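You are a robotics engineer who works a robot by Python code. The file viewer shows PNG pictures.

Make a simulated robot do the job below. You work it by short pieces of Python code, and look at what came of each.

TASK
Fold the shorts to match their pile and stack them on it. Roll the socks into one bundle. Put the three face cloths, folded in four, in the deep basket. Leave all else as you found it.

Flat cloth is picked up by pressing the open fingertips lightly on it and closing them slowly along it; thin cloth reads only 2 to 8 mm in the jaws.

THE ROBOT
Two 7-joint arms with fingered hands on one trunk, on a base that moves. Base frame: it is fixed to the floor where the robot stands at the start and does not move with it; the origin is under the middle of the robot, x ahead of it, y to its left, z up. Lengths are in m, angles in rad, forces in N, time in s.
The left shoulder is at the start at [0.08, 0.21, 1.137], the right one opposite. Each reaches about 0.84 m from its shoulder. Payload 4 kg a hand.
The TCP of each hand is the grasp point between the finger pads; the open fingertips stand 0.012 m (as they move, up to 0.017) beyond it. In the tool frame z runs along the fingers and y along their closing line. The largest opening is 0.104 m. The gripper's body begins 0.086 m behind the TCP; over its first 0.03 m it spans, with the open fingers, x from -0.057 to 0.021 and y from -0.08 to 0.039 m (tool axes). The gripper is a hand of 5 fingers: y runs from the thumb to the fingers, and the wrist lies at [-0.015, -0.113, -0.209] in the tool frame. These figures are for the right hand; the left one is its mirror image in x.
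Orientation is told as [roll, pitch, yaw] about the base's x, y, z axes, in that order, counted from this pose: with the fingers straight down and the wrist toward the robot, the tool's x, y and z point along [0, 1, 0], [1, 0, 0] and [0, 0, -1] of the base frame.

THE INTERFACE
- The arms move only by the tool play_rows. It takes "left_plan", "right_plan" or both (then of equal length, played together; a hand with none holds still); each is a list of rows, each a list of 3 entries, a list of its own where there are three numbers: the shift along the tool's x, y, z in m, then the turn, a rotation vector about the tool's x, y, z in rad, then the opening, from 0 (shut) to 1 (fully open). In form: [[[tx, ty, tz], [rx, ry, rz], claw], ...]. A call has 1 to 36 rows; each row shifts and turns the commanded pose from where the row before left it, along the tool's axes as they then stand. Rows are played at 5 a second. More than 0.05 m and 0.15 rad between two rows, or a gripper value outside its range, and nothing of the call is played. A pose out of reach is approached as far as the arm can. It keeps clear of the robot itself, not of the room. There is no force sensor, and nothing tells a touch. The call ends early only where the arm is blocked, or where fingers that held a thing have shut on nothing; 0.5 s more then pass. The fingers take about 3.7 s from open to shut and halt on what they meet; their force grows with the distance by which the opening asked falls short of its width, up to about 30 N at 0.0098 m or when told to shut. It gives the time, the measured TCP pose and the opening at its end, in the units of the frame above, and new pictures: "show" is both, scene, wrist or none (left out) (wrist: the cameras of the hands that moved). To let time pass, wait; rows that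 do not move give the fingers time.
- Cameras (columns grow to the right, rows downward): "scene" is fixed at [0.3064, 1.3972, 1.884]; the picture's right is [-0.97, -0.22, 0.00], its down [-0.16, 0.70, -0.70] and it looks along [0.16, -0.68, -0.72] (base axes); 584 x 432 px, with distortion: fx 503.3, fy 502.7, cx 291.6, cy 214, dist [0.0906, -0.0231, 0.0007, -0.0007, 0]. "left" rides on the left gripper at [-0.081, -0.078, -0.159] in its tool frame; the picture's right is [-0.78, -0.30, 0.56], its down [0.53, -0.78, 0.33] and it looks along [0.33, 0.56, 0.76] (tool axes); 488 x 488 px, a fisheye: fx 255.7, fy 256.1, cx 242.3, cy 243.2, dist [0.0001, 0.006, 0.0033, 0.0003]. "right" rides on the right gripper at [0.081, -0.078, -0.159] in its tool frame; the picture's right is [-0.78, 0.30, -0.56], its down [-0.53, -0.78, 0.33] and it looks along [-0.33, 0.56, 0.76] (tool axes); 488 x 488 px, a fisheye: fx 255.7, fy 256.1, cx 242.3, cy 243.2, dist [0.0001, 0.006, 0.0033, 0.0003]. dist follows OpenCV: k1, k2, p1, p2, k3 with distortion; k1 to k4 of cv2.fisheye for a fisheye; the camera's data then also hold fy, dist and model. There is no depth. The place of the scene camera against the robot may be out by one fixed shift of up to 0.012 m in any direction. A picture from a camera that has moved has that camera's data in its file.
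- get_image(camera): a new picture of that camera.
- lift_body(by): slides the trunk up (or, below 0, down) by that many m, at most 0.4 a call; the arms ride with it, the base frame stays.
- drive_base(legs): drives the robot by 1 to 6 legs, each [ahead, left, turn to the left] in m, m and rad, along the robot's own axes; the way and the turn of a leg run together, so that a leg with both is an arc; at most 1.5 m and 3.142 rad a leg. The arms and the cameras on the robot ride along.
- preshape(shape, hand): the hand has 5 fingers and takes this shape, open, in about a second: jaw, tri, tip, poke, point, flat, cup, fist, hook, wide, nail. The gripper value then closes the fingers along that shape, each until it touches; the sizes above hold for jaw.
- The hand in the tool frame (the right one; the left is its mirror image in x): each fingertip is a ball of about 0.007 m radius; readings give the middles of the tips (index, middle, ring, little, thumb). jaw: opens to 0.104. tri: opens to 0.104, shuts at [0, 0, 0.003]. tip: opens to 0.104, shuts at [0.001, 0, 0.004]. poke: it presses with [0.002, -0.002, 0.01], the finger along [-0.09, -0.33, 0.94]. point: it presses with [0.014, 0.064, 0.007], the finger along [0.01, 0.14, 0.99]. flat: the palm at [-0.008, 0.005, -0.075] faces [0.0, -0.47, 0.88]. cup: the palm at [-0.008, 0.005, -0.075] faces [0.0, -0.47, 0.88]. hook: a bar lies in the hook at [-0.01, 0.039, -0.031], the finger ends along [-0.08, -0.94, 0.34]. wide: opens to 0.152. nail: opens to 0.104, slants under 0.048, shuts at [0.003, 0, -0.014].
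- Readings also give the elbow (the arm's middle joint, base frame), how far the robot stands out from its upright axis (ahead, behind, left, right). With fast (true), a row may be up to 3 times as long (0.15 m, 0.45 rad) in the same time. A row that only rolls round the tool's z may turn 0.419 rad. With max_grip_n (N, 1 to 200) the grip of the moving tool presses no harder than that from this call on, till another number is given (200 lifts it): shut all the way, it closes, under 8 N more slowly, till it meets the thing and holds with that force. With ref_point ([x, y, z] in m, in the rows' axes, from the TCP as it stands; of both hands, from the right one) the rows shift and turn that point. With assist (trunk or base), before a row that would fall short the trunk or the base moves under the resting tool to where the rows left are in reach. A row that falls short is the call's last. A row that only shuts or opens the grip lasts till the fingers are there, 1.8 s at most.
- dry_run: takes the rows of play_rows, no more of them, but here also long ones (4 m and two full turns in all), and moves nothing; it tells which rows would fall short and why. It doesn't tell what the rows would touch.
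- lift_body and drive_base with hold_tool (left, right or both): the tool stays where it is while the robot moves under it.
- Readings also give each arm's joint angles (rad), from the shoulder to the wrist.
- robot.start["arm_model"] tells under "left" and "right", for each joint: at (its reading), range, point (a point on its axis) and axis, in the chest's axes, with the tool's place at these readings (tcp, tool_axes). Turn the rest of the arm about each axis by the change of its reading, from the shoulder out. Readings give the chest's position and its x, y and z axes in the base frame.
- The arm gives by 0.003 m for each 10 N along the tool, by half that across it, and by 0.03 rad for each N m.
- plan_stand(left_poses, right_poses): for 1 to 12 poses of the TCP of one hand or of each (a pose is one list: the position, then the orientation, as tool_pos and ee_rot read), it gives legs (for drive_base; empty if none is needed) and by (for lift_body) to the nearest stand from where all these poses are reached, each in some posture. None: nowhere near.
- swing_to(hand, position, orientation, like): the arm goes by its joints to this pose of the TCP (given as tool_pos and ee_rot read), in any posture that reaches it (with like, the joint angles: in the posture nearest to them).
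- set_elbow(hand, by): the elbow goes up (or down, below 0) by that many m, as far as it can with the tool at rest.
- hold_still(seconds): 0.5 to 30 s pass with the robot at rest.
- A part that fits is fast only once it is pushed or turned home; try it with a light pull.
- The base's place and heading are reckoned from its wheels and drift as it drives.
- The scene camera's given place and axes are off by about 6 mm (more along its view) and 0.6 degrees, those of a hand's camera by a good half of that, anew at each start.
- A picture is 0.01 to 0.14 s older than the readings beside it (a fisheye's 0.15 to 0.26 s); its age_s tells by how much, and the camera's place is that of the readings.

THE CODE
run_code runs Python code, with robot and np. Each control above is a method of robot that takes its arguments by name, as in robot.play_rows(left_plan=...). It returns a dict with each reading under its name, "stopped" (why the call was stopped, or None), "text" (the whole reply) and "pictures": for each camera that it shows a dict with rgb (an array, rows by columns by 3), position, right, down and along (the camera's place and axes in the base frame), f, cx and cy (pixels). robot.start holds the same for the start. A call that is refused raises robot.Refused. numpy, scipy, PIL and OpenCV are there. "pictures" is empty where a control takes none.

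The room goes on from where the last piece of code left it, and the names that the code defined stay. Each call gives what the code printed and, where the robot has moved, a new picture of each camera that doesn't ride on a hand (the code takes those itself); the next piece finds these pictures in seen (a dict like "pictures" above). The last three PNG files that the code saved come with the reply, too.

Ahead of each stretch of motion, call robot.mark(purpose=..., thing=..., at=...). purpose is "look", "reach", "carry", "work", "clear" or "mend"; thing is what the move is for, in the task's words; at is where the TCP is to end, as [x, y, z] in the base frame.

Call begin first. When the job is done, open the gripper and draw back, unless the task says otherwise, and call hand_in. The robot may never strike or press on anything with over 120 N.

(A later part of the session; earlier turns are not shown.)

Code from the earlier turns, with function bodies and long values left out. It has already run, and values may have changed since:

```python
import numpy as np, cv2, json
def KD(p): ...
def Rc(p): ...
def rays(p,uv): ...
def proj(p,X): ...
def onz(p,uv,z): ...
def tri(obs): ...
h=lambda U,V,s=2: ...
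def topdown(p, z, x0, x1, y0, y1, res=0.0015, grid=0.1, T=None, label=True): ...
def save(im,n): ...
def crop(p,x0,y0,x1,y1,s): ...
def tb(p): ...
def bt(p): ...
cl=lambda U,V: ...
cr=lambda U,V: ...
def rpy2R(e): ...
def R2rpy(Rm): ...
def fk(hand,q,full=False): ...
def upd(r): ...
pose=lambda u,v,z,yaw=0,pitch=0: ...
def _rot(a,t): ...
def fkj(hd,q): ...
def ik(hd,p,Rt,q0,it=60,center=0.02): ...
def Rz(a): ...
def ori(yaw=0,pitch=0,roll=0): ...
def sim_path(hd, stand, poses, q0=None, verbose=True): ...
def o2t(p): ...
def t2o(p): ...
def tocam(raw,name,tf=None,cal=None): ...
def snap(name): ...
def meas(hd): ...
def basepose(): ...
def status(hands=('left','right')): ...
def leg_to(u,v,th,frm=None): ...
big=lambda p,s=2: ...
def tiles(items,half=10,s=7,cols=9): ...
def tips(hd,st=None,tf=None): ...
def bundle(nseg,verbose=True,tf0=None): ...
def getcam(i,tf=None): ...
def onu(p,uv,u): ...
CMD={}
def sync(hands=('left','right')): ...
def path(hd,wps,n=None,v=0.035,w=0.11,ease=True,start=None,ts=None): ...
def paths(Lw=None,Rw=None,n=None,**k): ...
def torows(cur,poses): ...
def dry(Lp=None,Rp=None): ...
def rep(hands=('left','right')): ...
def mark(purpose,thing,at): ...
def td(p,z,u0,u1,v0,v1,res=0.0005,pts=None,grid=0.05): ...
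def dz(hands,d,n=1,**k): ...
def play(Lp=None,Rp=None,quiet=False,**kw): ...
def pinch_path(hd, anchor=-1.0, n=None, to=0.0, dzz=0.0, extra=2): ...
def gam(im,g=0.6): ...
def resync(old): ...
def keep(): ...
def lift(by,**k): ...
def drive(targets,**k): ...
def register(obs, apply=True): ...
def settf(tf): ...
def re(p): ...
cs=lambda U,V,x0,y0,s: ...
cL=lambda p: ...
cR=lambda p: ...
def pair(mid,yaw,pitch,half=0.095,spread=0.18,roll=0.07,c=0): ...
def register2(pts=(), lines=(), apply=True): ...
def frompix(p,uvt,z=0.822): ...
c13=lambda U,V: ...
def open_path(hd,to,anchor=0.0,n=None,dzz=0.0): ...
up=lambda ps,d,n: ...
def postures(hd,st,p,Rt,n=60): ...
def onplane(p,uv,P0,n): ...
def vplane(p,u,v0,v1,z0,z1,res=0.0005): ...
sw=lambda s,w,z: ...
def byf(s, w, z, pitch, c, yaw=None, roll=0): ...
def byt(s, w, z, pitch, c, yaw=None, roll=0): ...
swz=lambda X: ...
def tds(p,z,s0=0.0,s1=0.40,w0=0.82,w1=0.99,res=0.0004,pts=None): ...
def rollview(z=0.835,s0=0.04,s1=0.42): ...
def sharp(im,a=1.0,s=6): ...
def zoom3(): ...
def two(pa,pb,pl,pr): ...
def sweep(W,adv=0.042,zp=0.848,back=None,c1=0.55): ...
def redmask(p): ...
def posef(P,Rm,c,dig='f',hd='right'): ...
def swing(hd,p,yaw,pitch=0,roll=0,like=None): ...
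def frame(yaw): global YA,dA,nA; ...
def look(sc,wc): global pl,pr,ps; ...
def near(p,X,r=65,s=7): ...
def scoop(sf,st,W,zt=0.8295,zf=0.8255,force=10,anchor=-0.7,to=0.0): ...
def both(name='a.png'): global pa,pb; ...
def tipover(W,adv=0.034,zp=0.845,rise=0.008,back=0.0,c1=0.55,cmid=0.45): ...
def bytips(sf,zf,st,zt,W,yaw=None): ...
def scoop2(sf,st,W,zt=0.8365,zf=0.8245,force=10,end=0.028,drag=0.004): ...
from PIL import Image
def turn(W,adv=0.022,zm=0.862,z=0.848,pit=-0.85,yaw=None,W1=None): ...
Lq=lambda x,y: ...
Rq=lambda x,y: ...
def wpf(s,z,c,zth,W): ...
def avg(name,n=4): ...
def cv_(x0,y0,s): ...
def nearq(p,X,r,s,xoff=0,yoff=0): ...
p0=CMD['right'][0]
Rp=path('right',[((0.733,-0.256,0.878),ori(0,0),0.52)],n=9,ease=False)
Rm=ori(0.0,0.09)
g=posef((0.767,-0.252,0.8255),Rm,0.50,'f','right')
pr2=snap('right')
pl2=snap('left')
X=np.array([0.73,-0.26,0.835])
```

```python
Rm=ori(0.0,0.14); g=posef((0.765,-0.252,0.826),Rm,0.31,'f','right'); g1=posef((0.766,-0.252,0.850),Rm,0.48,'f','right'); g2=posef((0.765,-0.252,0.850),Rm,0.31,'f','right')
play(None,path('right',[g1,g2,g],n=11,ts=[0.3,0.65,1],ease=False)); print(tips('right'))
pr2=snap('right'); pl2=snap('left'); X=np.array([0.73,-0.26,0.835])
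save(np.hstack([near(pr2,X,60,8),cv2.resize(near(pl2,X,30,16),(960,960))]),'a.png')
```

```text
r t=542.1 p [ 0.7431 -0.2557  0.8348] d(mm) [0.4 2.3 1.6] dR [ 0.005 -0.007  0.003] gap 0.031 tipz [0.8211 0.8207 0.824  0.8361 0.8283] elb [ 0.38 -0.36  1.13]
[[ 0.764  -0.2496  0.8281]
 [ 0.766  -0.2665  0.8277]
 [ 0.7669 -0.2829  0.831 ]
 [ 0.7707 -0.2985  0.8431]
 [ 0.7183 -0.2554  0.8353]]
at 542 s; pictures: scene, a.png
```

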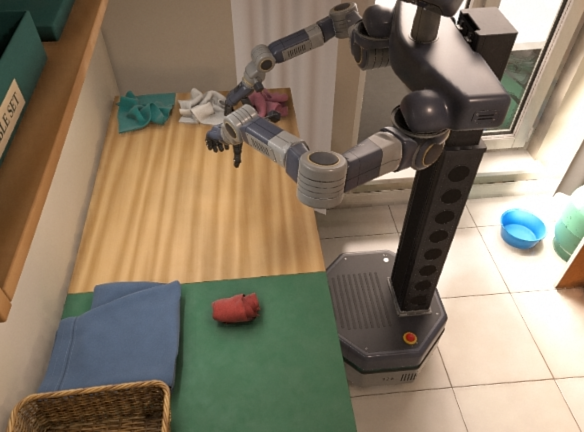

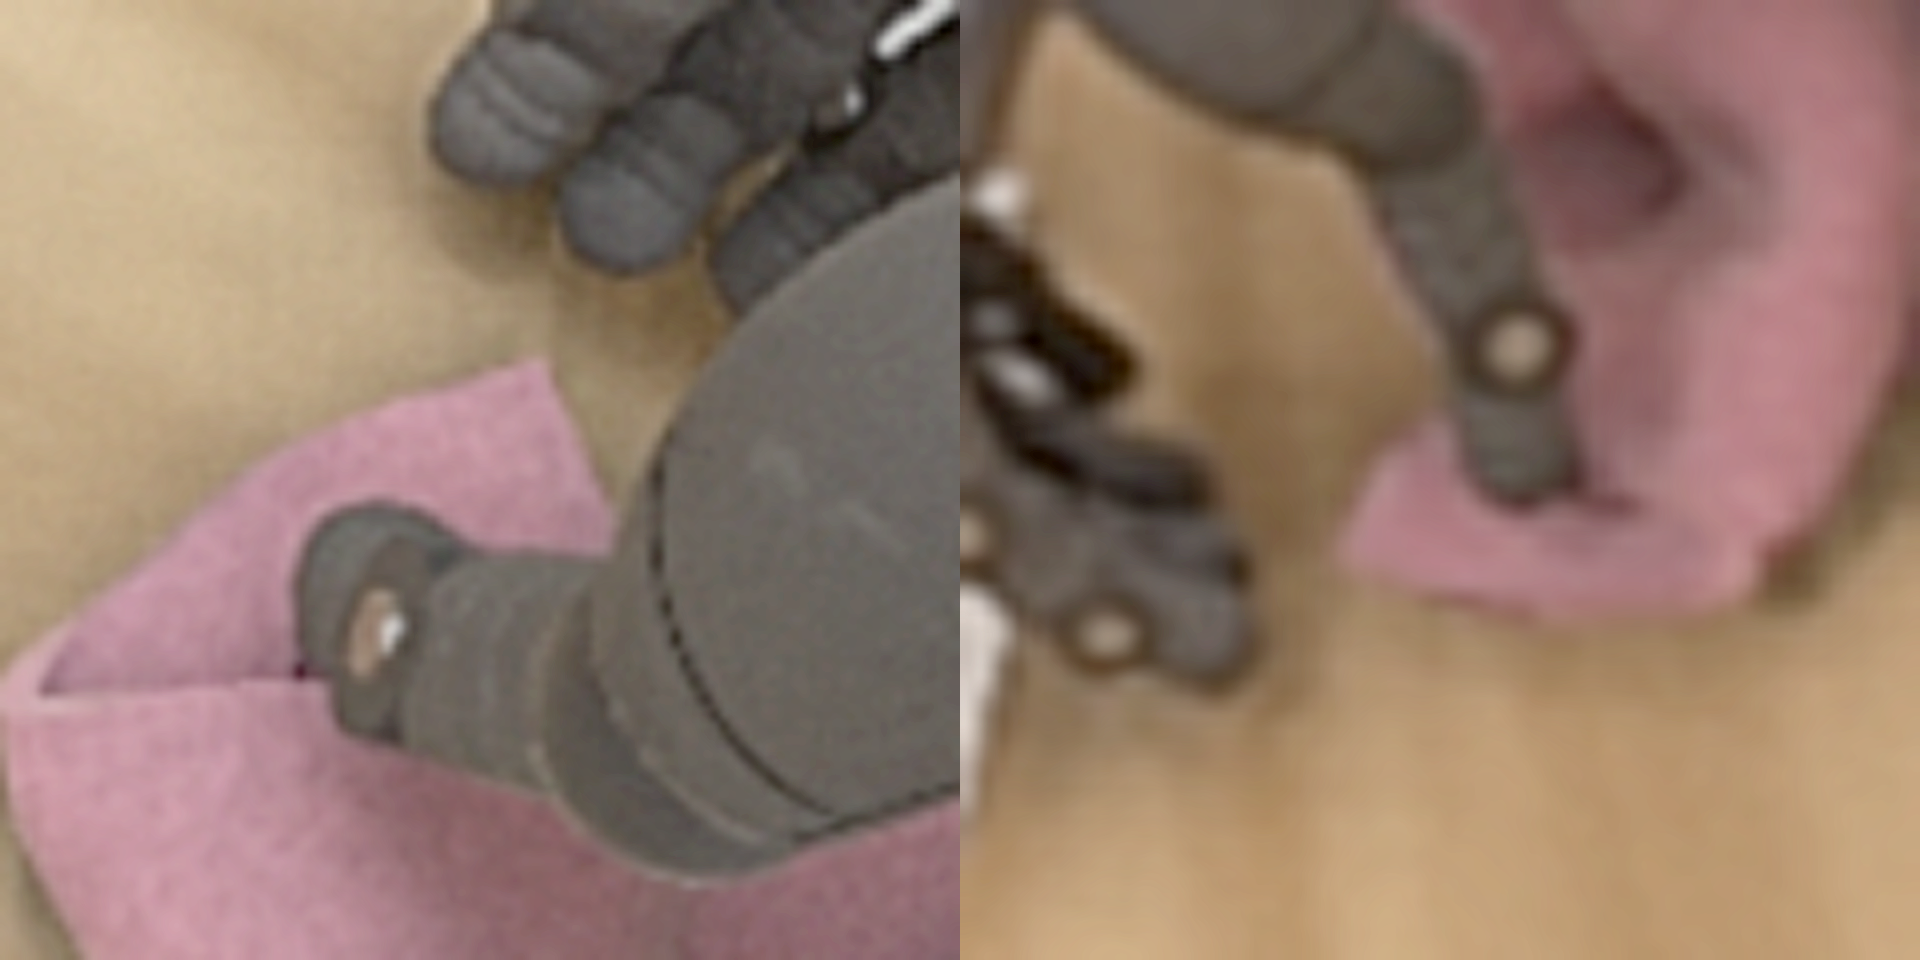

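```python
play(None,pinch_path('right',anchor=-0.9,dzz=-0.003),max_grip_n=12)
pr2=snap('right'); pl2=snap('left'); X=np.array([0.73,-0.26,0.835])
save(np.hstack([near(pr2,X,60,8),cv2.resize(near(pl2,X,30,16),(960,960))]),'a.png')
```

```text
r t=544.7 p [ 0.7304 -0.2558  0.8316] d(mm) [-0.2  2.2  1.4] dR [ 0.005 -0.006  0.003] gap 0.0086 tipz [0.8219 0.82   0.8239 0.8348 0.8256] elb [ 0.36 -0.36  1.13]
at 545 s; pictures: scene, a.png
```

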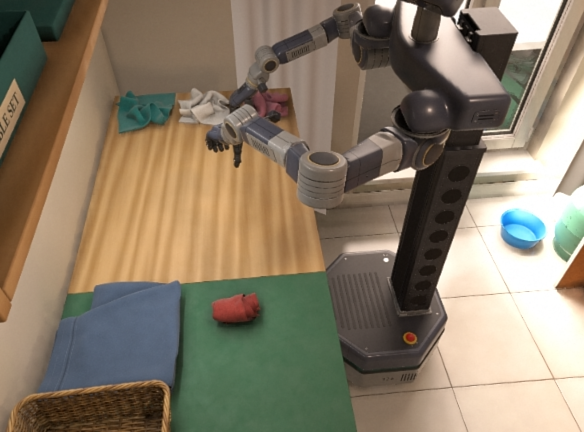

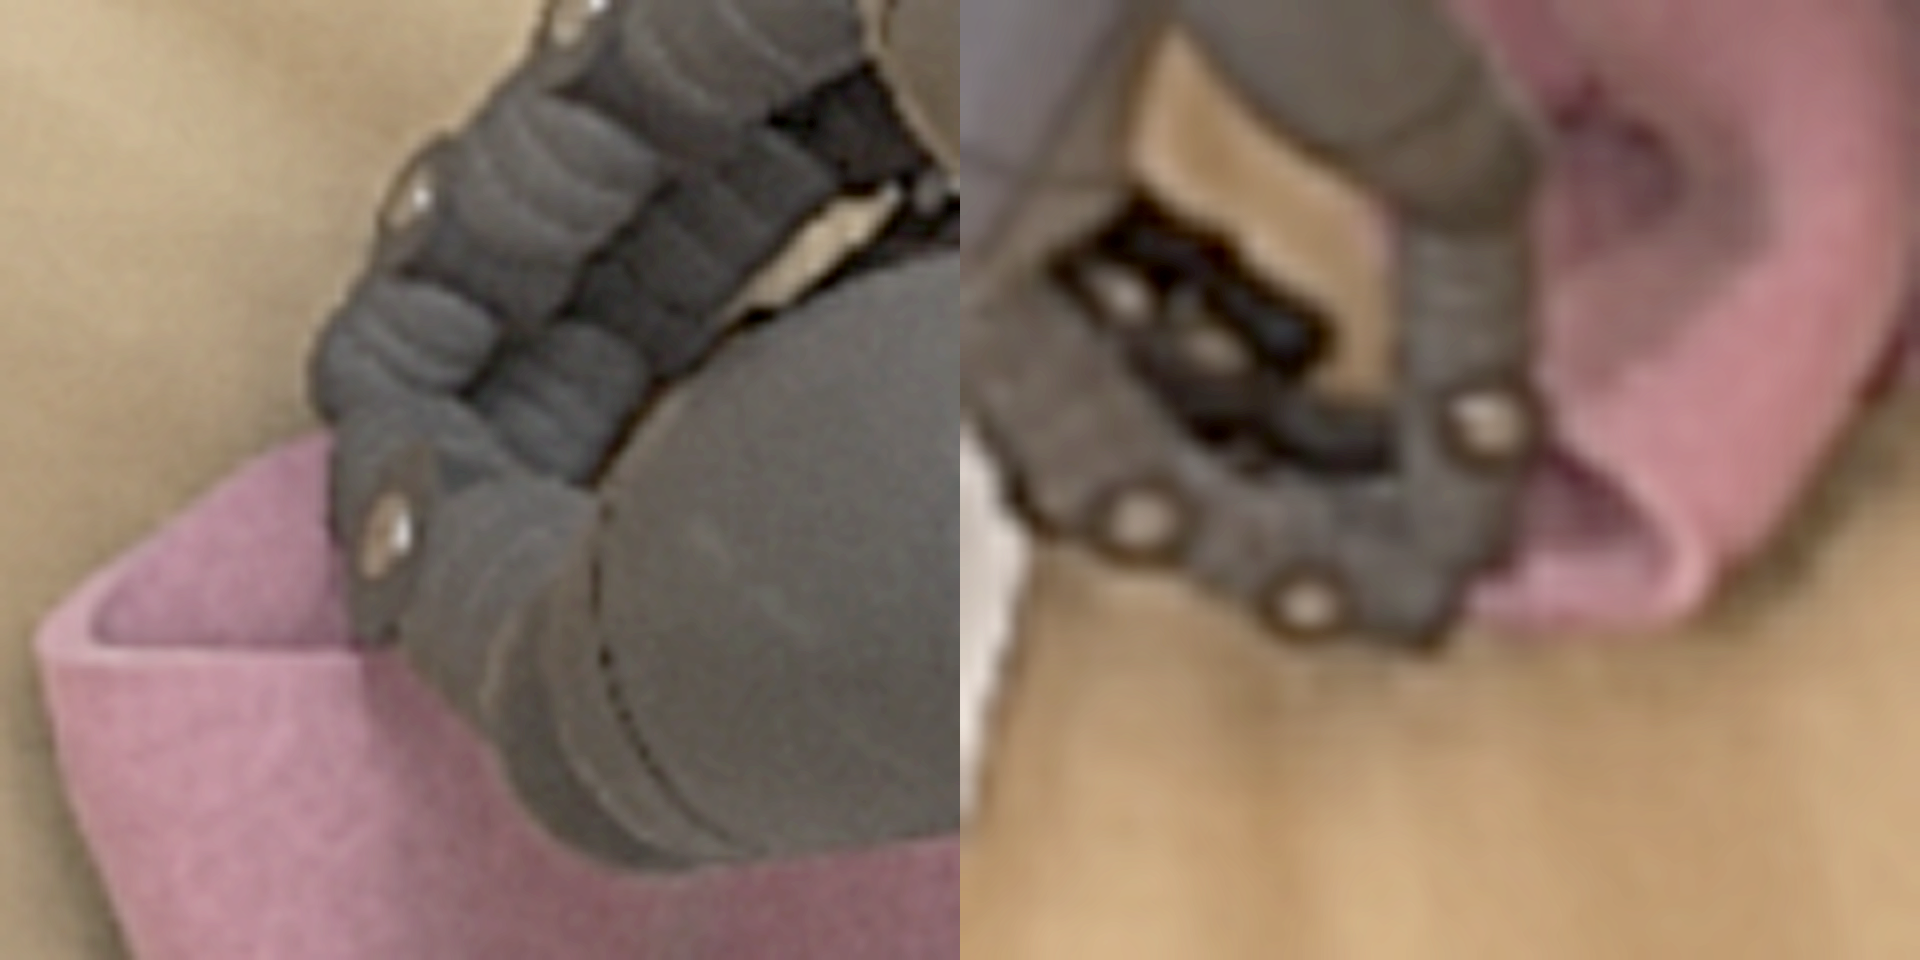

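```python
print(tips('right'))
p0=CMD['right'][0]
play(None,path('right',[(p0+[0,0.005,0.04],None,0)],n=5)); print(tips('right'))
pr2=snap('right'); pl2=snap('left'); X=np.array([0.725,-0.26,0.85])
save(np.hstack([near(pr2,X,60,8),cv2.resize(near(pl2,X,30,16),(960,960))]),'a.png')
```

```text
[[ 0.7379 -0.2499  0.8289]
 [ 0.7408 -0.2665  0.827 ]
 [ 0.7393 -0.2829  0.8309]
 [ 0.742  -0.2984  0.8418]
 [ 0.7289 -0.2547  0.8326]]
r t=546.2 p [ 0.7302 -0.2513  0.8701] d(mm) [-0.4  1.7 -0.1] dR [ 0.005 -0.006  0.003] gap 0.0 tipz [0.8568 0.8577 0.8628 0.8742 0.8607] elb [ 0.36 -0.36  1.15]
[[ 0.7376 -0.2448  0.8638]
 [ 0.7345 -0.2622  0.8647]
 [ 0.7322 -0.2784  0.8698]
 [ 0.735  -0.2943  0.8812]
 [ 0.7261 -0.2519  0.8677]]
at 546 s; pictures: scene, a.png
```

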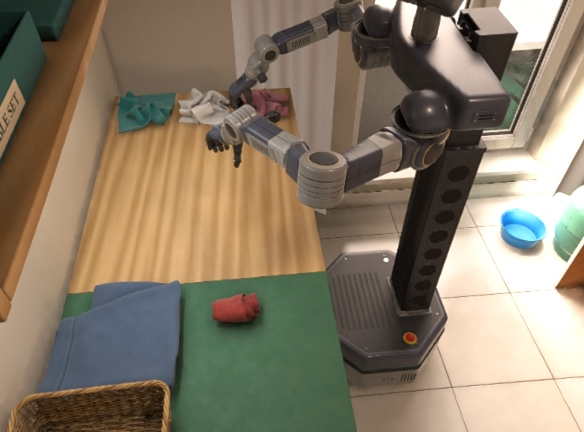

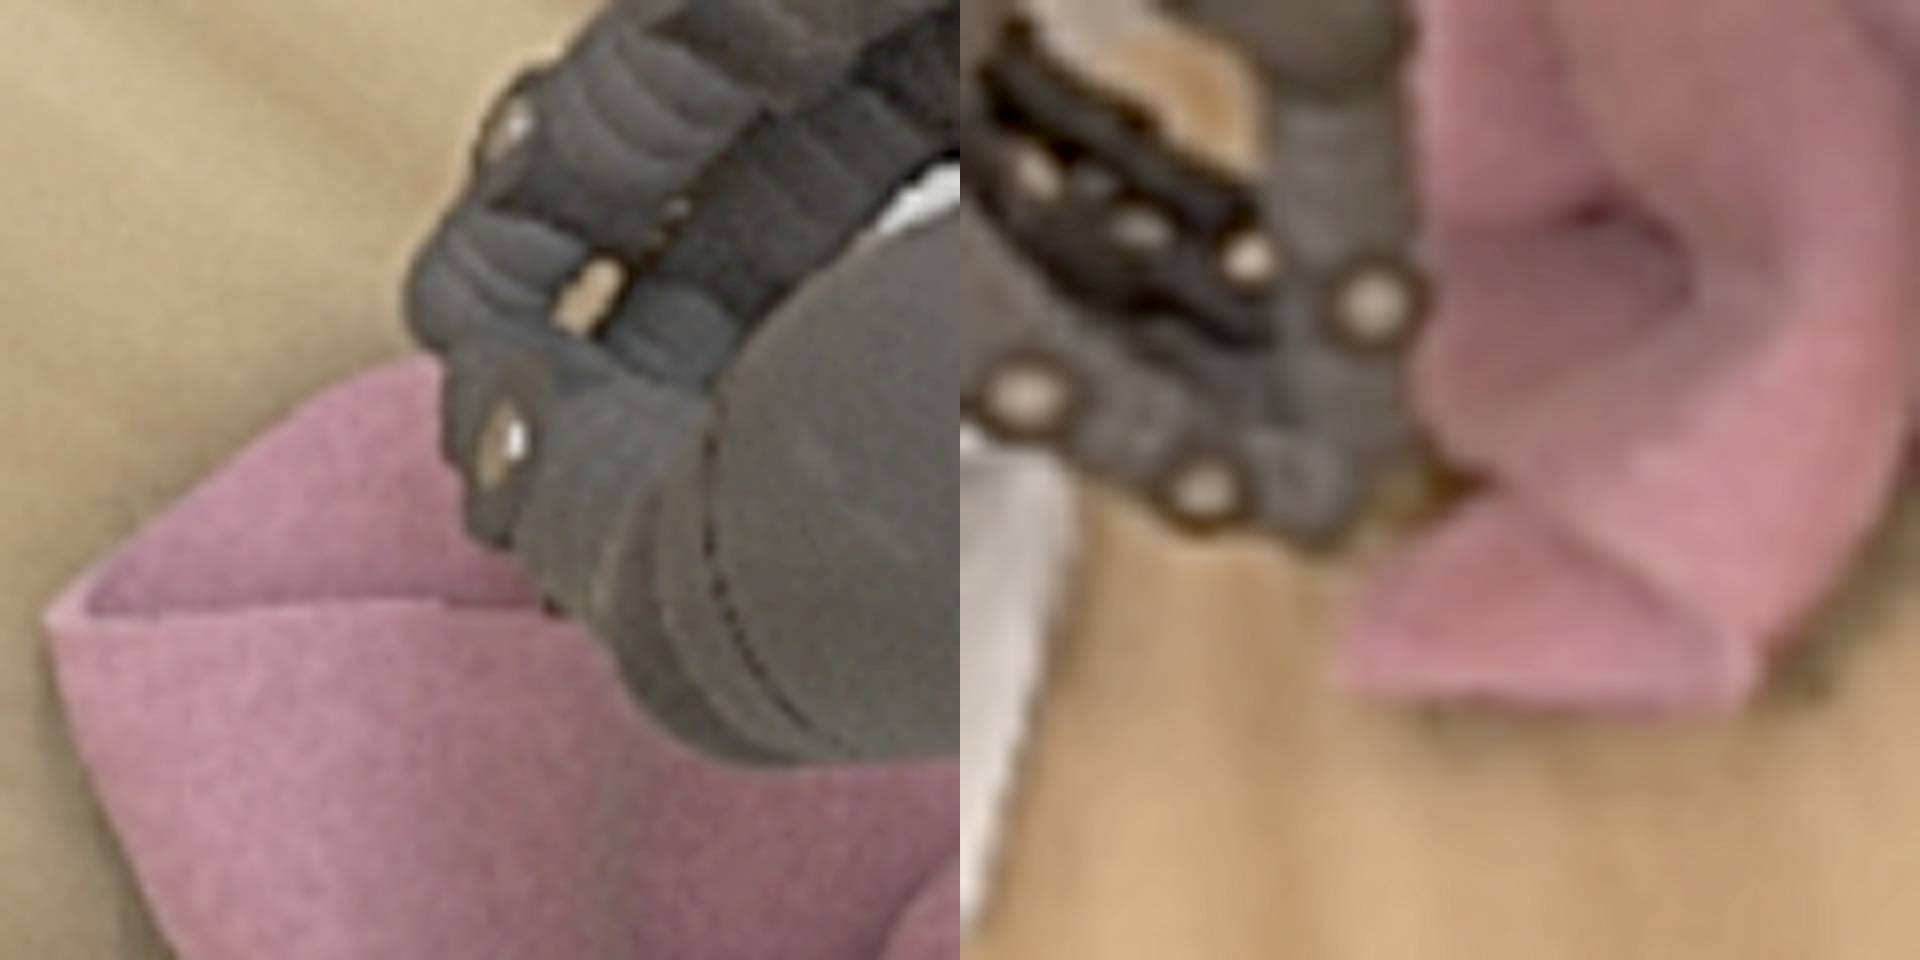

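```python
Rm=ori(0.0,-0.01); g=posef((0.739,-0.255,0.8265),Rm,0.52,'f','right'); g1=posef((0.742,-0.252,0.872),Rm,0.52,'f','right'); print(g[0])
mark('mend','pink face cloth',g[0])
play(None,path('right',[g1,g],n=15,ts=[0.65,1],ease=False)); print(tips('right'))
play(None,pinch_path('right',anchor=0,extra=3),max_grip_n=12)
pr2=snap('right'); pl2=snap('left'); X=np.array([0.71,-0.26,0.835])
save(np.hstack([near(pr2,X,60,8),cv2.resize(near(pl2,X,30,16),(960,960))]),'a.png')
```

```text
[ 0.7049 -0.261   0.8302]
r t=549.7 p [ 0.7046 -0.2586  0.8332] d(mm) [-0.4  2.4  3. ] dR [ 0.    -0.004  0.003] gap 0.0535 tipz [0.823  0.8237 0.8274 0.8384 0.8226] elb [ 0.3  -0.35  1.11]
[[ 0.7382 -0.2519  0.83  ]
 [ 0.7376 -0.2707  0.8307]
 [ 0.7391 -0.2862  0.8344]
 [ 0.7417 -0.3015  0.8454]
 [ 0.67   -0.2594  0.8296]]
r t=554.2 p [ 0.7063 -0.2588  0.8332] d(mm) [1.4 2.2 3. ] dR [ 0.002 -0.011  0.003] gap 0.0129 tipz [0.8222 0.8243 0.8264 0.8385 0.8243] elb [ 0.3  -0.35  1.11]
at 554 s; pictures: scene, a.png
```

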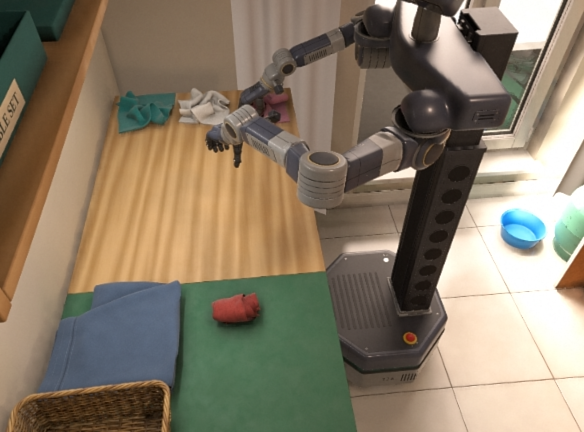

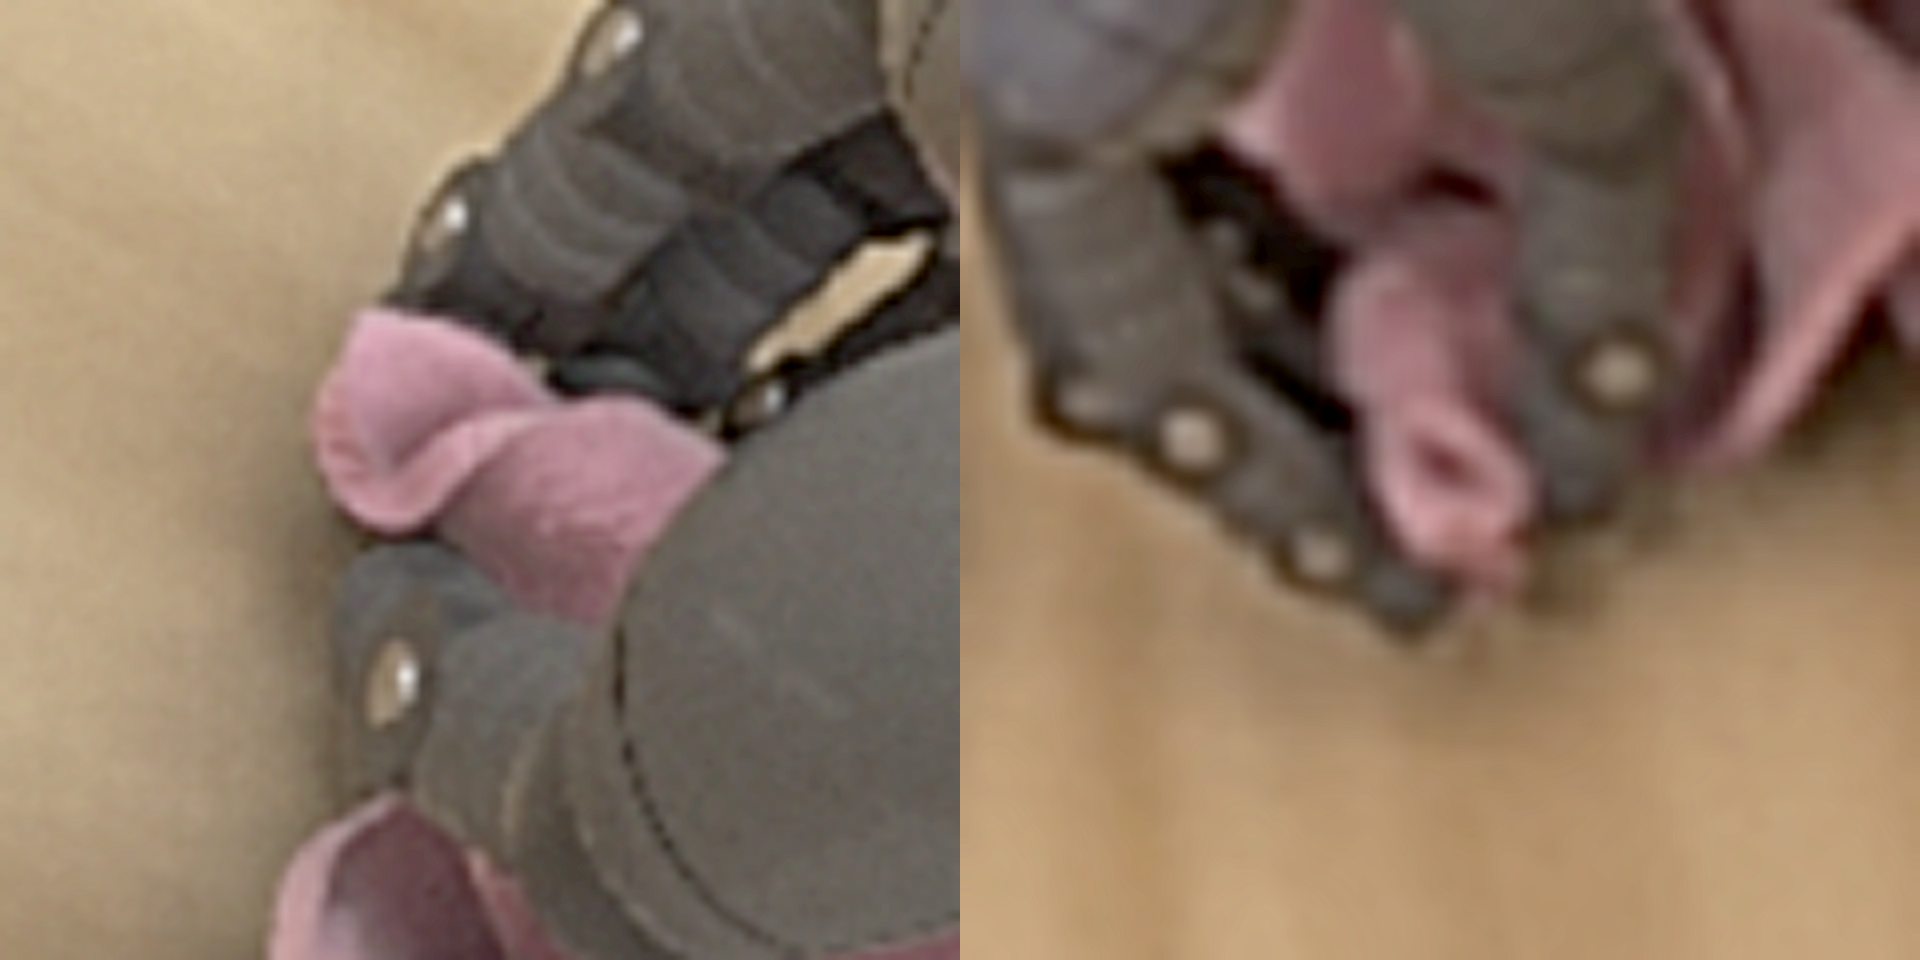

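```python
Lw=[((0.77,0.20,1.0),ori(-0.65,-0.05,-0.55),0.5),((0.74,0.25,0.99),ori(-0.1,0,-1.1),0.45)]
Rw=[((0.72,-0.24,0.97),ori(0.05,-0.15),0),((0.78,0.0,1.19),ori(0.25,-0.45),0)]
Lp,Rp=paths(Lw,Rw,n=20,ts=[0.4,1])
dry(Lp,Rp); b=basepose()
sim_path('left',b,[(p,R_) for p,R_,c in Lp[1::3]]); sim_path('right',b,[(p,R_) for p,R_,c in Rp[1::3]])
for x in postures('left',b,Lp[-1][0],Lp[-1][1],30)[::3]: print(x)
```

```text
DRY: every row is in reach
left [0.779 0.142 1.   ] err 0.000 0.00 q [ 0.57  1.75 -1.72  1.56 -1.16  0.69  2.88] elbow [0.59 0.53 1.24]
left [0.776 0.17  1.   ] err 0.000 0.00 q [ 0.68  1.73 -1.74  1.56 -0.99  0.68  2.93] elbow [0.57 0.55 1.24]
left [0.771 0.197 1.   ] err 0.000 0.00 q [ 0.78  1.78 -1.85  1.56 -0.67  0.62  2.92] elbow [0.55 0.57 1.25]
left [0.764 0.217 0.999] err 0.000 0.00 q [ 0.91  1.75 -1.91  1.63 -0.46  0.52  2.87] elbow [0.52 0.59 1.25]
left [0.755 0.235 0.996] err 0.000 0.00 q [ 1.03  1.69 -1.96  1.72 -0.26  0.42  2.76] elbow [0.49 0.62 1.23]
left [0.745 0.247 0.992] err 0.000 0.00 q [ 1.15  1.61 -2.    1.8  -0.07  0.32  2.65] elbow [0.46 0.63 1.21]
left [0.74 0.25 0.99] err 0.000 0.00 q [ 1.19  1.58 -2.02  1.84  0.07  0.29  2.54] elbow [0.44 0.64 1.2 ]
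right [ 0.705 -0.261  0.841] err 0.000 0.00 q [ 1.66  1.31 -1.89  1.79  1.04 -0.68  0.32] elbow [ 0.31 -0.36  1.11]
right [ 0.71  -0.256  0.895] err 0.000 0.00 q [ 1.68  1.4  -1.79  1.88  1.13 -0.71  0.31] elbow [ 0.3  -0.36  1.14]
right [ 0.719 -0.242  0.961] err 0.000 0.00 q [ 1.69  1.49 -1.64  1.95  1.24 -0.78  0.31] elbow [ 0.29 -0.36  1.16]
right [ 0.731 -0.209  1.028] err 0.000 0.00 q [ 1.66  1.53 -1.45  2.02  1.33 -0.86  0.34] elbow [ 0.3  -0.36  1.17]
right [ 0.749 -0.137  1.097] err 0.000 0.00 q [ 1.48  1.59 -1.25  2.09  1.29 -0.97  0.55] elbow [ 0.36 -0.37  1.18]
right [ 0.771 -0.042  1.164] err 0.000 0.00 q [ 1.17  1.73 -1.11  2.06  1.21 -1.11  0.82] elbow [ 0.45 -0.35  1.22]
right [ 0.78 -0.    1.19] err 0.000 0.00 q [ 1.    1.76 -1.06  2.01  1.15 -1.2   0.89] elbow [ 0.49 -0.33  1.23]
(array([0.6 , 0.19, 1.21]), array([-0.52,  1.61,  2.05,  1.84, -0.62, -1.97, -1.06]), 0.04)
(array([0.61, 0.21, 1.25]), array([-0.44,  1.75,  2.18,  1.84, -0.79, -1.87, -1.19]), 0.14)
(array([0.42, 0.38, 0.89]), array([ 0.42,  0.31, -0.11,  1.84,  1.14, -1.53,  0.34]), 0.48)
(array([0.4 , 0.46, 0.91]), array([ 1.04,  0.43, -0.87,  1.84, -1.83,  1.3 , -2.72]), 0.29)
(array([0.38, 0.53, 0.95]), array([ 1.28,  0.67, -1.29,  1.84, -1.64,  1.03, -2.67]), 0.33)
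(array([0.38, 0.55, 0.96]), array([-1.84, -0.73,  1.78,  1.84, -1.59,  0.97, -2.66]), 0.03)
(array([0.39, 0.6 , 1.02]), array([ 1.34,  0.98, -1.57,  1.84,  1.76, -0.72,  0.45]), 0.53)
at 554 s; pictures: scene
```

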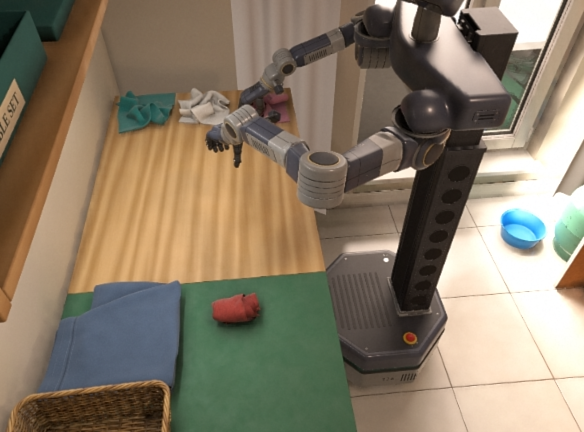

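```python
mark('carry','pink face cloth',(0.78,0.0,1.19))
play(Lp,Rp); status()
ps=snap('scene'); pl=snap('left'); pr=snap('right')
Image.fromarray(np.hstack([pl['rgb'],pr['rgb']])).resize((1952,976),Image.LANCZOS).save('b.png')
save(near(ps,(0.78,0,1.0),80,6),'a.png')
```

```text
l t=559.1 p [0.7389 0.2509 0.9907] d(mm) [-1.1  0.9  0.7] dR [-0.    -0.003  0.004] gap 0.0472 tipz [0.9875 0.9722 0.9593 0.9521 0.982 ] elb [0.44 0.64 1.19]
r t=559.1 p [0.7779 0.0018 1.1912] d(mm) [-2.1  1.8  1.2] dR [ 0.    -0.002  0.004] gap 0.0073 tipz [1.185  1.1866 1.1862 1.1984 1.1807] elb [ 0.49 -0.32  1.22]
t 559.1 stopped None base [ 0.2719  0.1448 -0.0018  1.1825]
  left [0.7389 0.2509 0.9907] rpy [-1.1   -0.003 -0.096] gap 0.0472 elbow [0.44 0.64 1.19] q [ 1.21  1.56 -2.    1.86 -0.05  0.26  2.65]
  right [0.7779 0.0018 1.1912] rpy [ 0.    -0.452  0.254] gap 0.0073 elbow [ 0.49 -0.32  1.22] q [ 1.01  1.74 -1.03  2.02  1.16 -1.22  0.87]
at 560 s; pictures: scene, b.png, a.png
```

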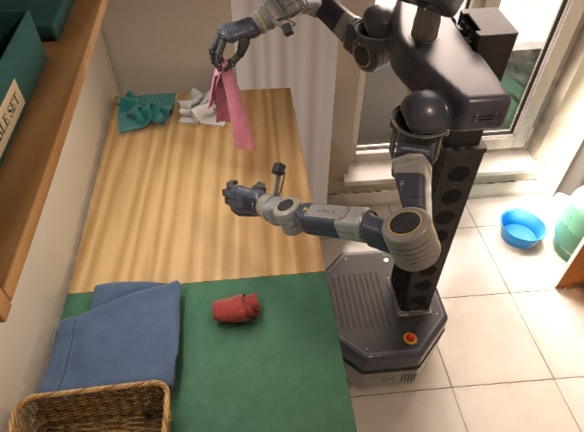

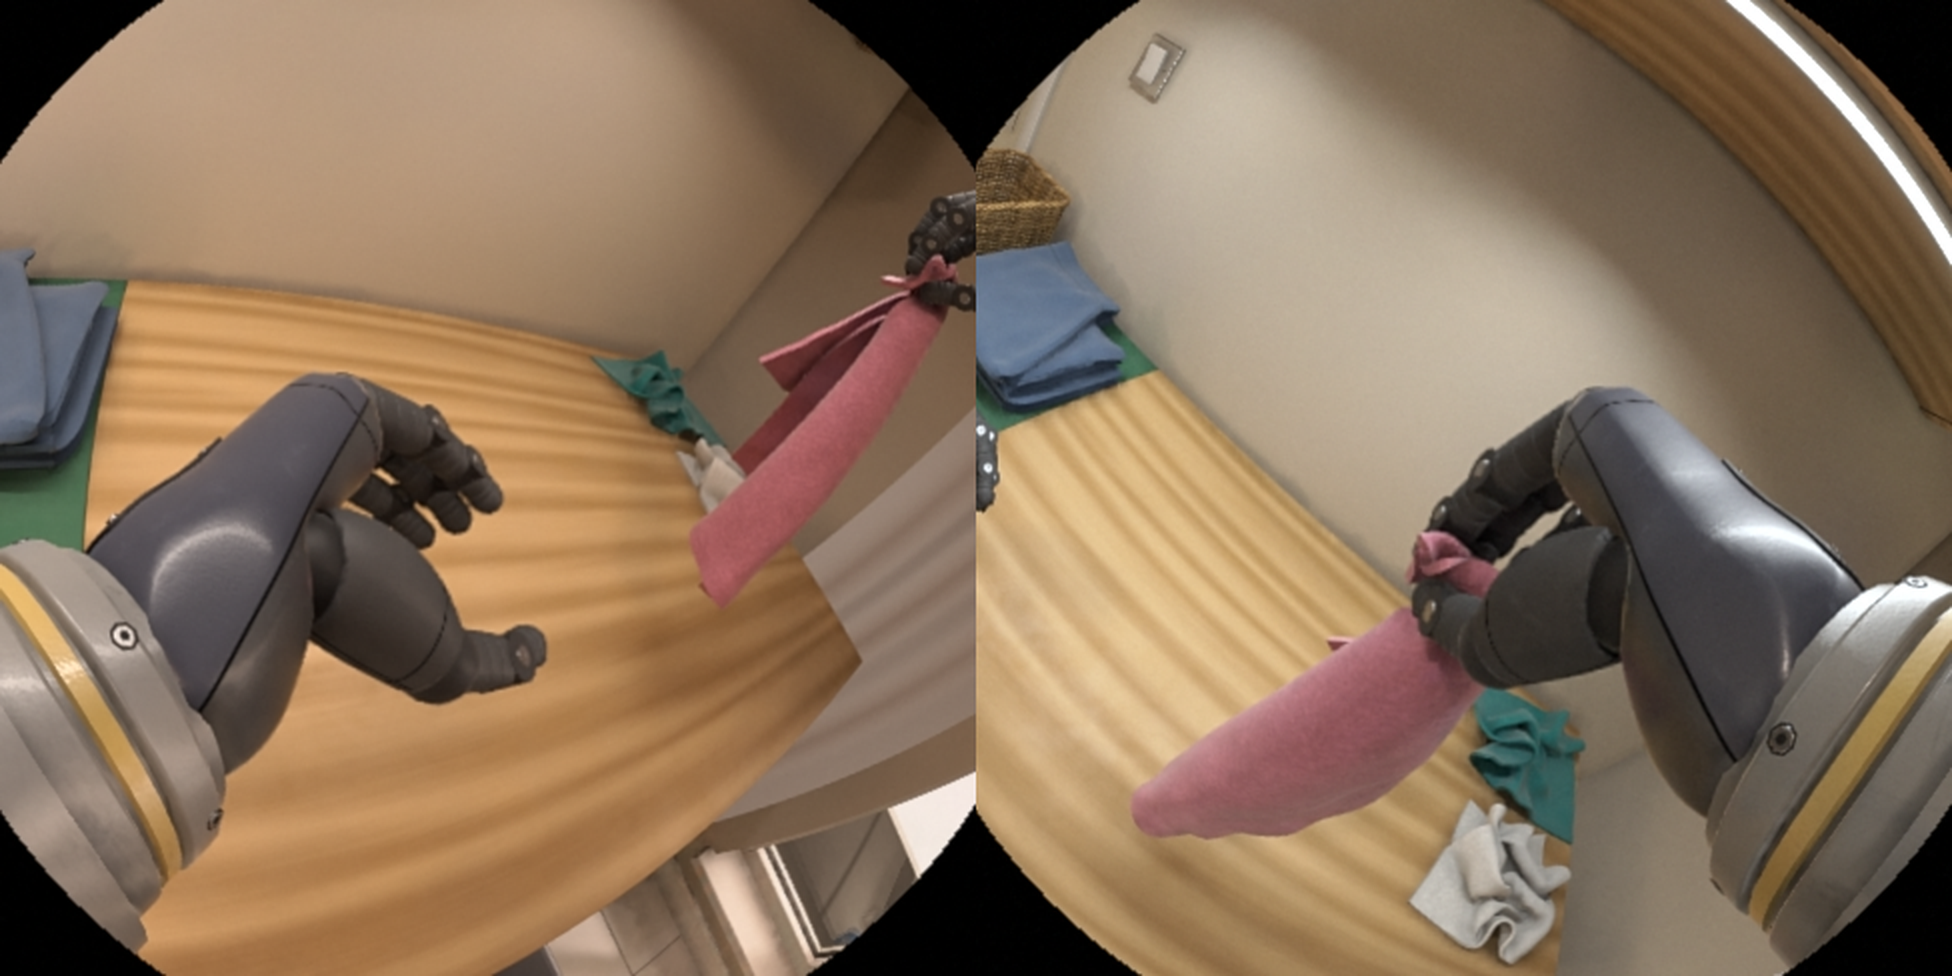

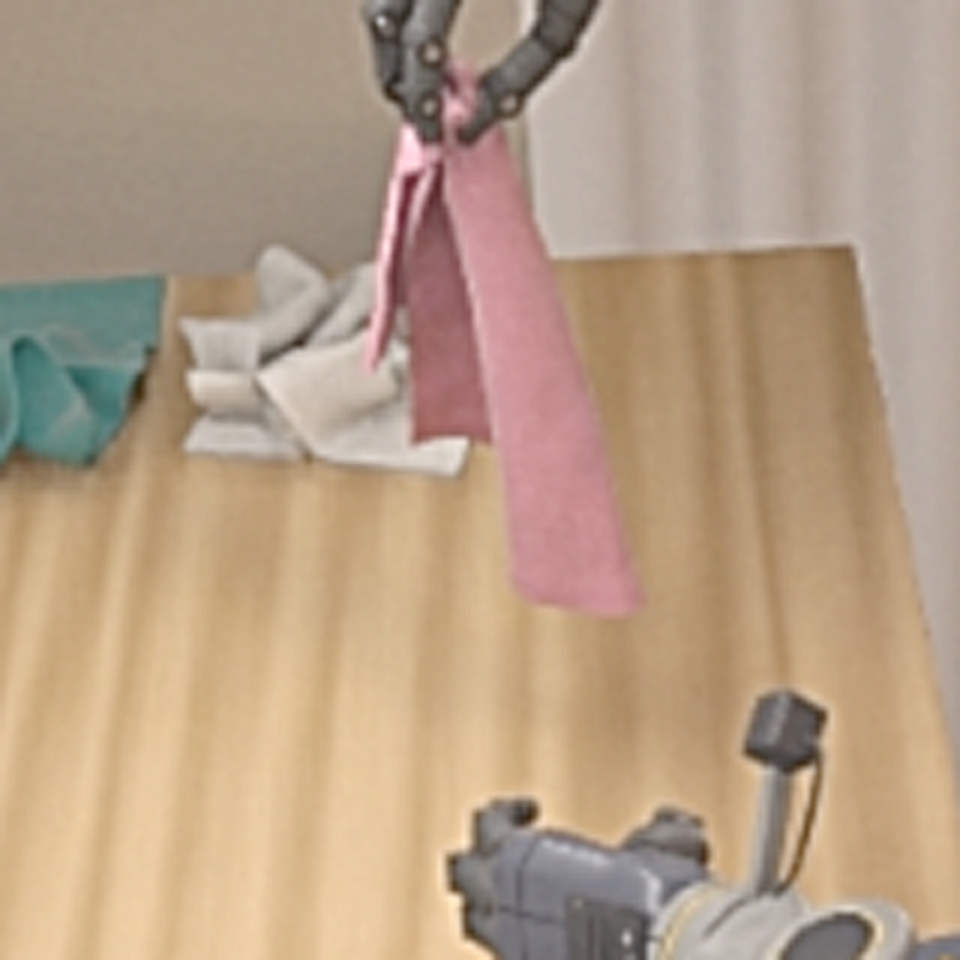

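```python
upd(robot.hold_still(seconds=2.5))
ps=snap('scene'); pl=snap('left'); pr=snap('right'); pl_b=snap('left')
save(np.hstack([sharp(gam(crop(pl,310,100,488,320,5),0.8),0.8,7),sharp(gam(crop(ps,185,50,285,160,10),0.8),0.8,12)]),'a.png')
save(sharp(gam(crop(pr,50,240,290,440,5),0.8),0.8,7),'b.png')
print(np.abs(pl['rgb'].astype(int)-pl_b['rgb'])[100:320,310:].mean())
```

```text
8.859729315628192
at 563 s; pictures: scene, a.png, b.png
```

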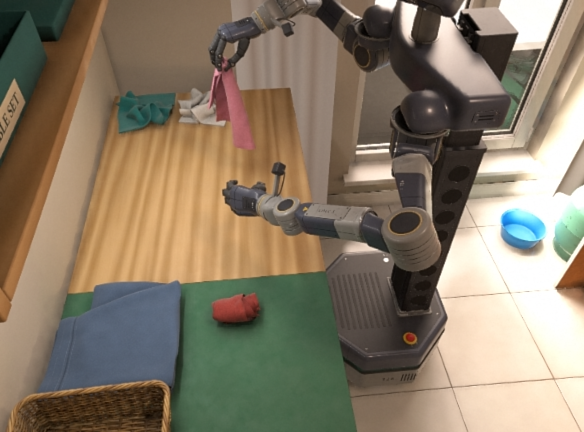

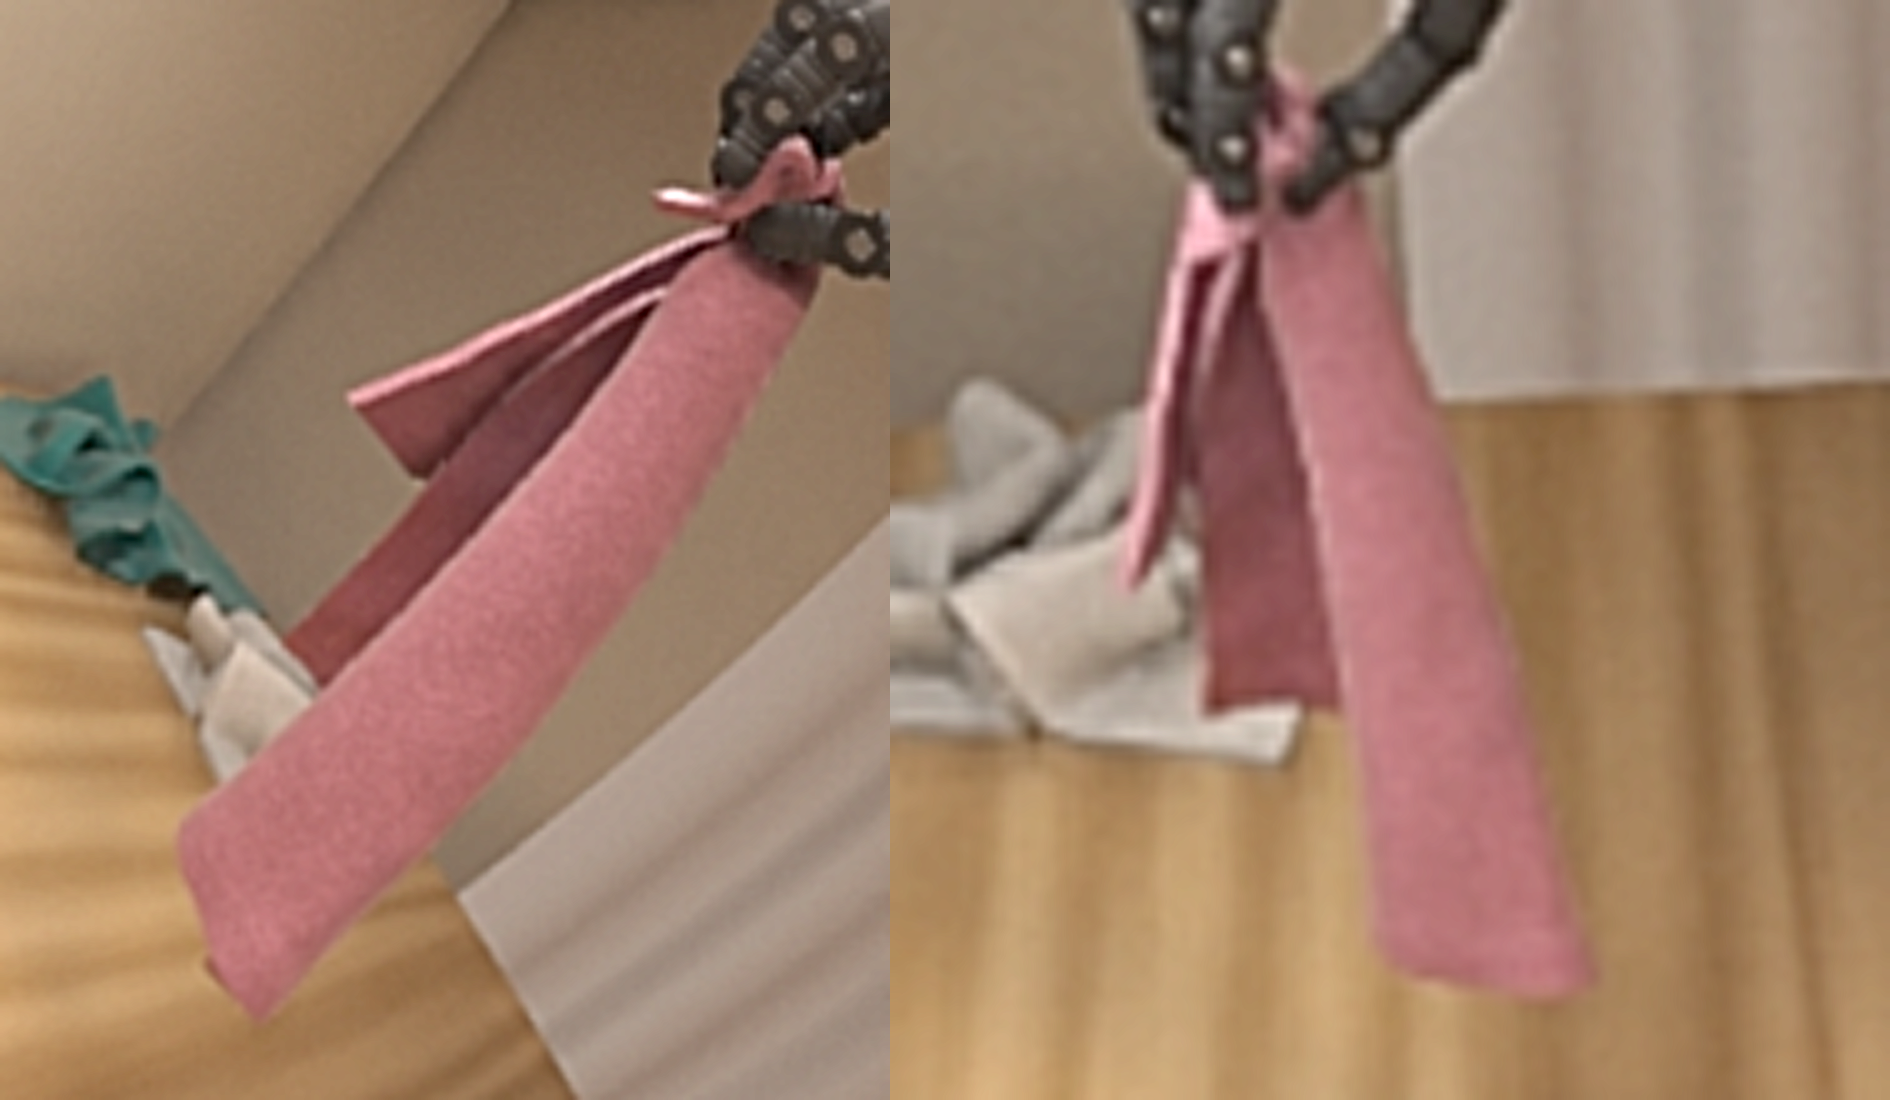

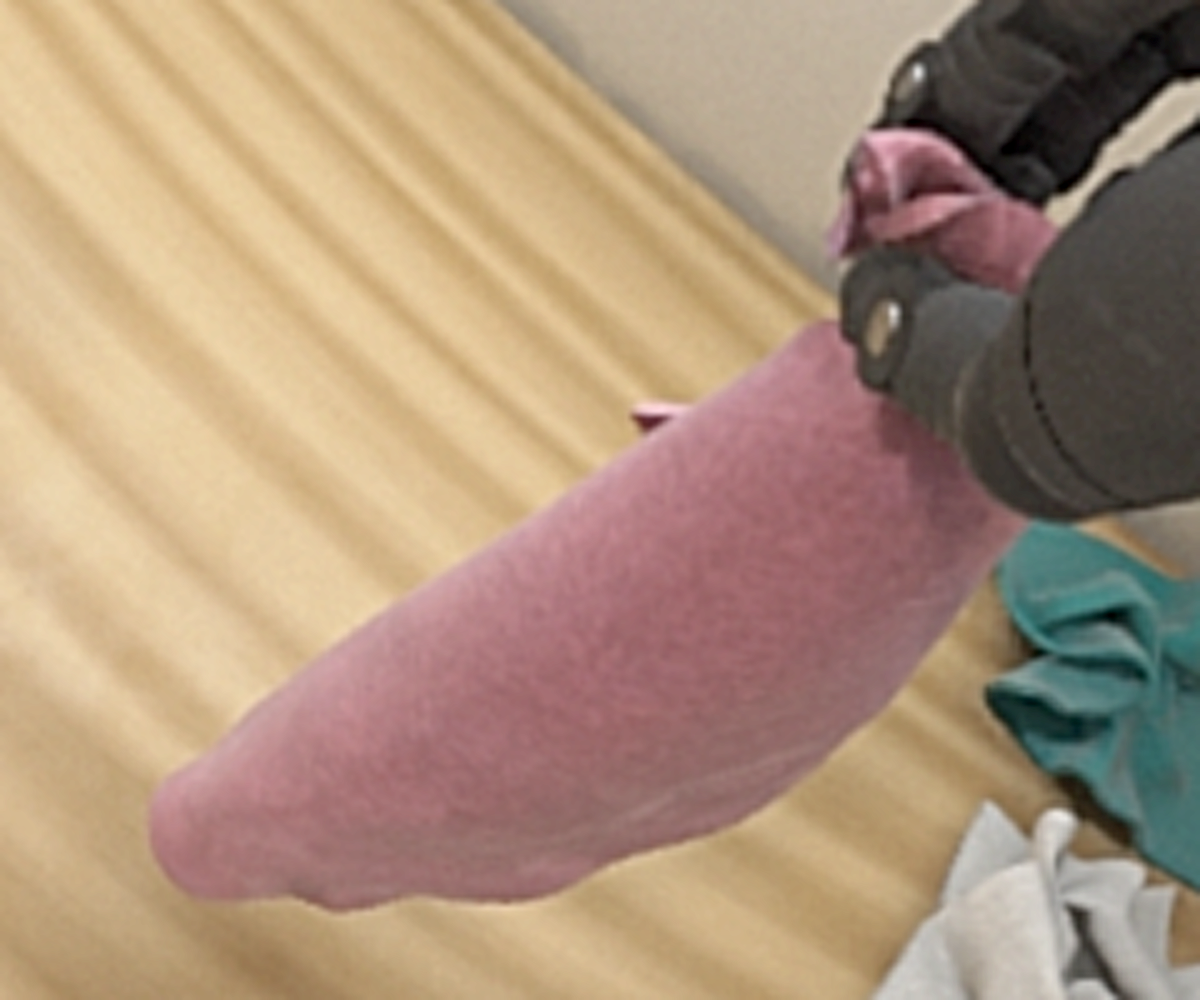

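```python
La=cv_(310,100,5); Sa=lambda x,y:cv_(185,50,10)(x-890,y); Rb=cv_(50,240,5)
print('P4',tri([(pl,La(348,398)),(ps,Sa(1128,590)),(pr,Rb(632,412))]),tri([(pl,La(348,398)),(pr,Rb(632,412))]))
print('P1',tri([(pl,La(655,195)),(ps,Sa(1183,250))]),tri([(pl,La(655,195)),(pr,Rb(830,250))]))
print('edge2',tri([(pl,La(420,478)),(ps,Sa(1185,470))]))
print('low1',tri([(pl,La(285,638)),(ps,Sa(1205,715))]))
print('low2',tri([(pl,La(260,1022)),(ps,Sa(1592,985))]),tri([(pl,La(182,830)),(ps,Sa(1380,955))]),tri([(pl,La(260,1022)),(pr,Rb(150,830))]))
print(tips('right'))
```

```text
P4 (array([0.8305, 0.0044, 1.0651]), [0.0027, 0.0038, 0.0034]) (array([0.8308, 0.0056, 1.063 ]), [0.0022, 0.0022])
P1 (array([0.8039, 0.0002, 1.1718]), [0.0003, 0.0003]) (array([0.7976, 0.0096, 1.1683]), [0.0034, 0.0034])
edge2 (array([ 0.8208, -0.0704,  1.0544]), [0.0069, 0.0069])
low1 (array([ 0.8195, -0.0674,  0.9744]), [0.0017, 0.0017])
low2 (array([0.7073, 0.0018, 0.9184]), [0.0002, 0.0002]) (array([0.7719, 0.0018, 0.9324]), [0.002, 0.002]) (array([0.7058, 0.0322, 0.937 ]), [0.0021, 0.0021])
[[ 0.7867  0.0124  1.1913]
 [ 0.7935 -0.0055  1.1929]
 [ 0.79   -0.0231  1.1925]
 [ 0.7902 -0.0394  1.2047]
 [ 0.7724  0.0005  1.187 ]]
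at 563 s; pictures: none, as the robot has not moved
```

```python
RmL=ori(-0.22,-0.22,-1.42); G=np.array([0.822,-0.016,1.080]); pre=G-RmL[:,2]*0.07
mark('reach','pink face cloth',G)
Lp=path('left',[(pre,RmL,0.38)],n=9)
if dry(Lp,None): play(Lp,None); status(['left'])
pl2=snap('left'); ps=snap('scene'); pr=snap('right')
X=np.array([0.825,-0.005,1.075])
save(np.hstack([near(pl2,X,100,5),cv2.resize(near(ps,X,40,12),(1000,1000))]),'a.png')
print(proj(pl2,[(0.831,0.005,1.064)]))
```

```text
DRY: every row is in reach
l t=565.4 p [0.8337 0.0525 1.0901] d(mm) [-1.1  0.5 -0.2] dR [ 0.003 -0.001  0.003] gap 0.0396 tipz [1.094  1.078  1.0631 1.0502 1.0765] elb [0.58 0.52 1.1 ]
t 565.4 stopped None base [ 0.2719  0.1448 -0.0018  1.1836]
  left [0.8337 0.0525 1.0901] rpy [-1.417 -0.22  -0.218] gap 0.0396 elbow [0.58 0.52 1.1 ] q [ 0.55  1.27 -1.58  1.4  -0.02  0.27  2.59]
[[258.6561 302.3459]]
at 566 s; pictures: scene, a.png
```

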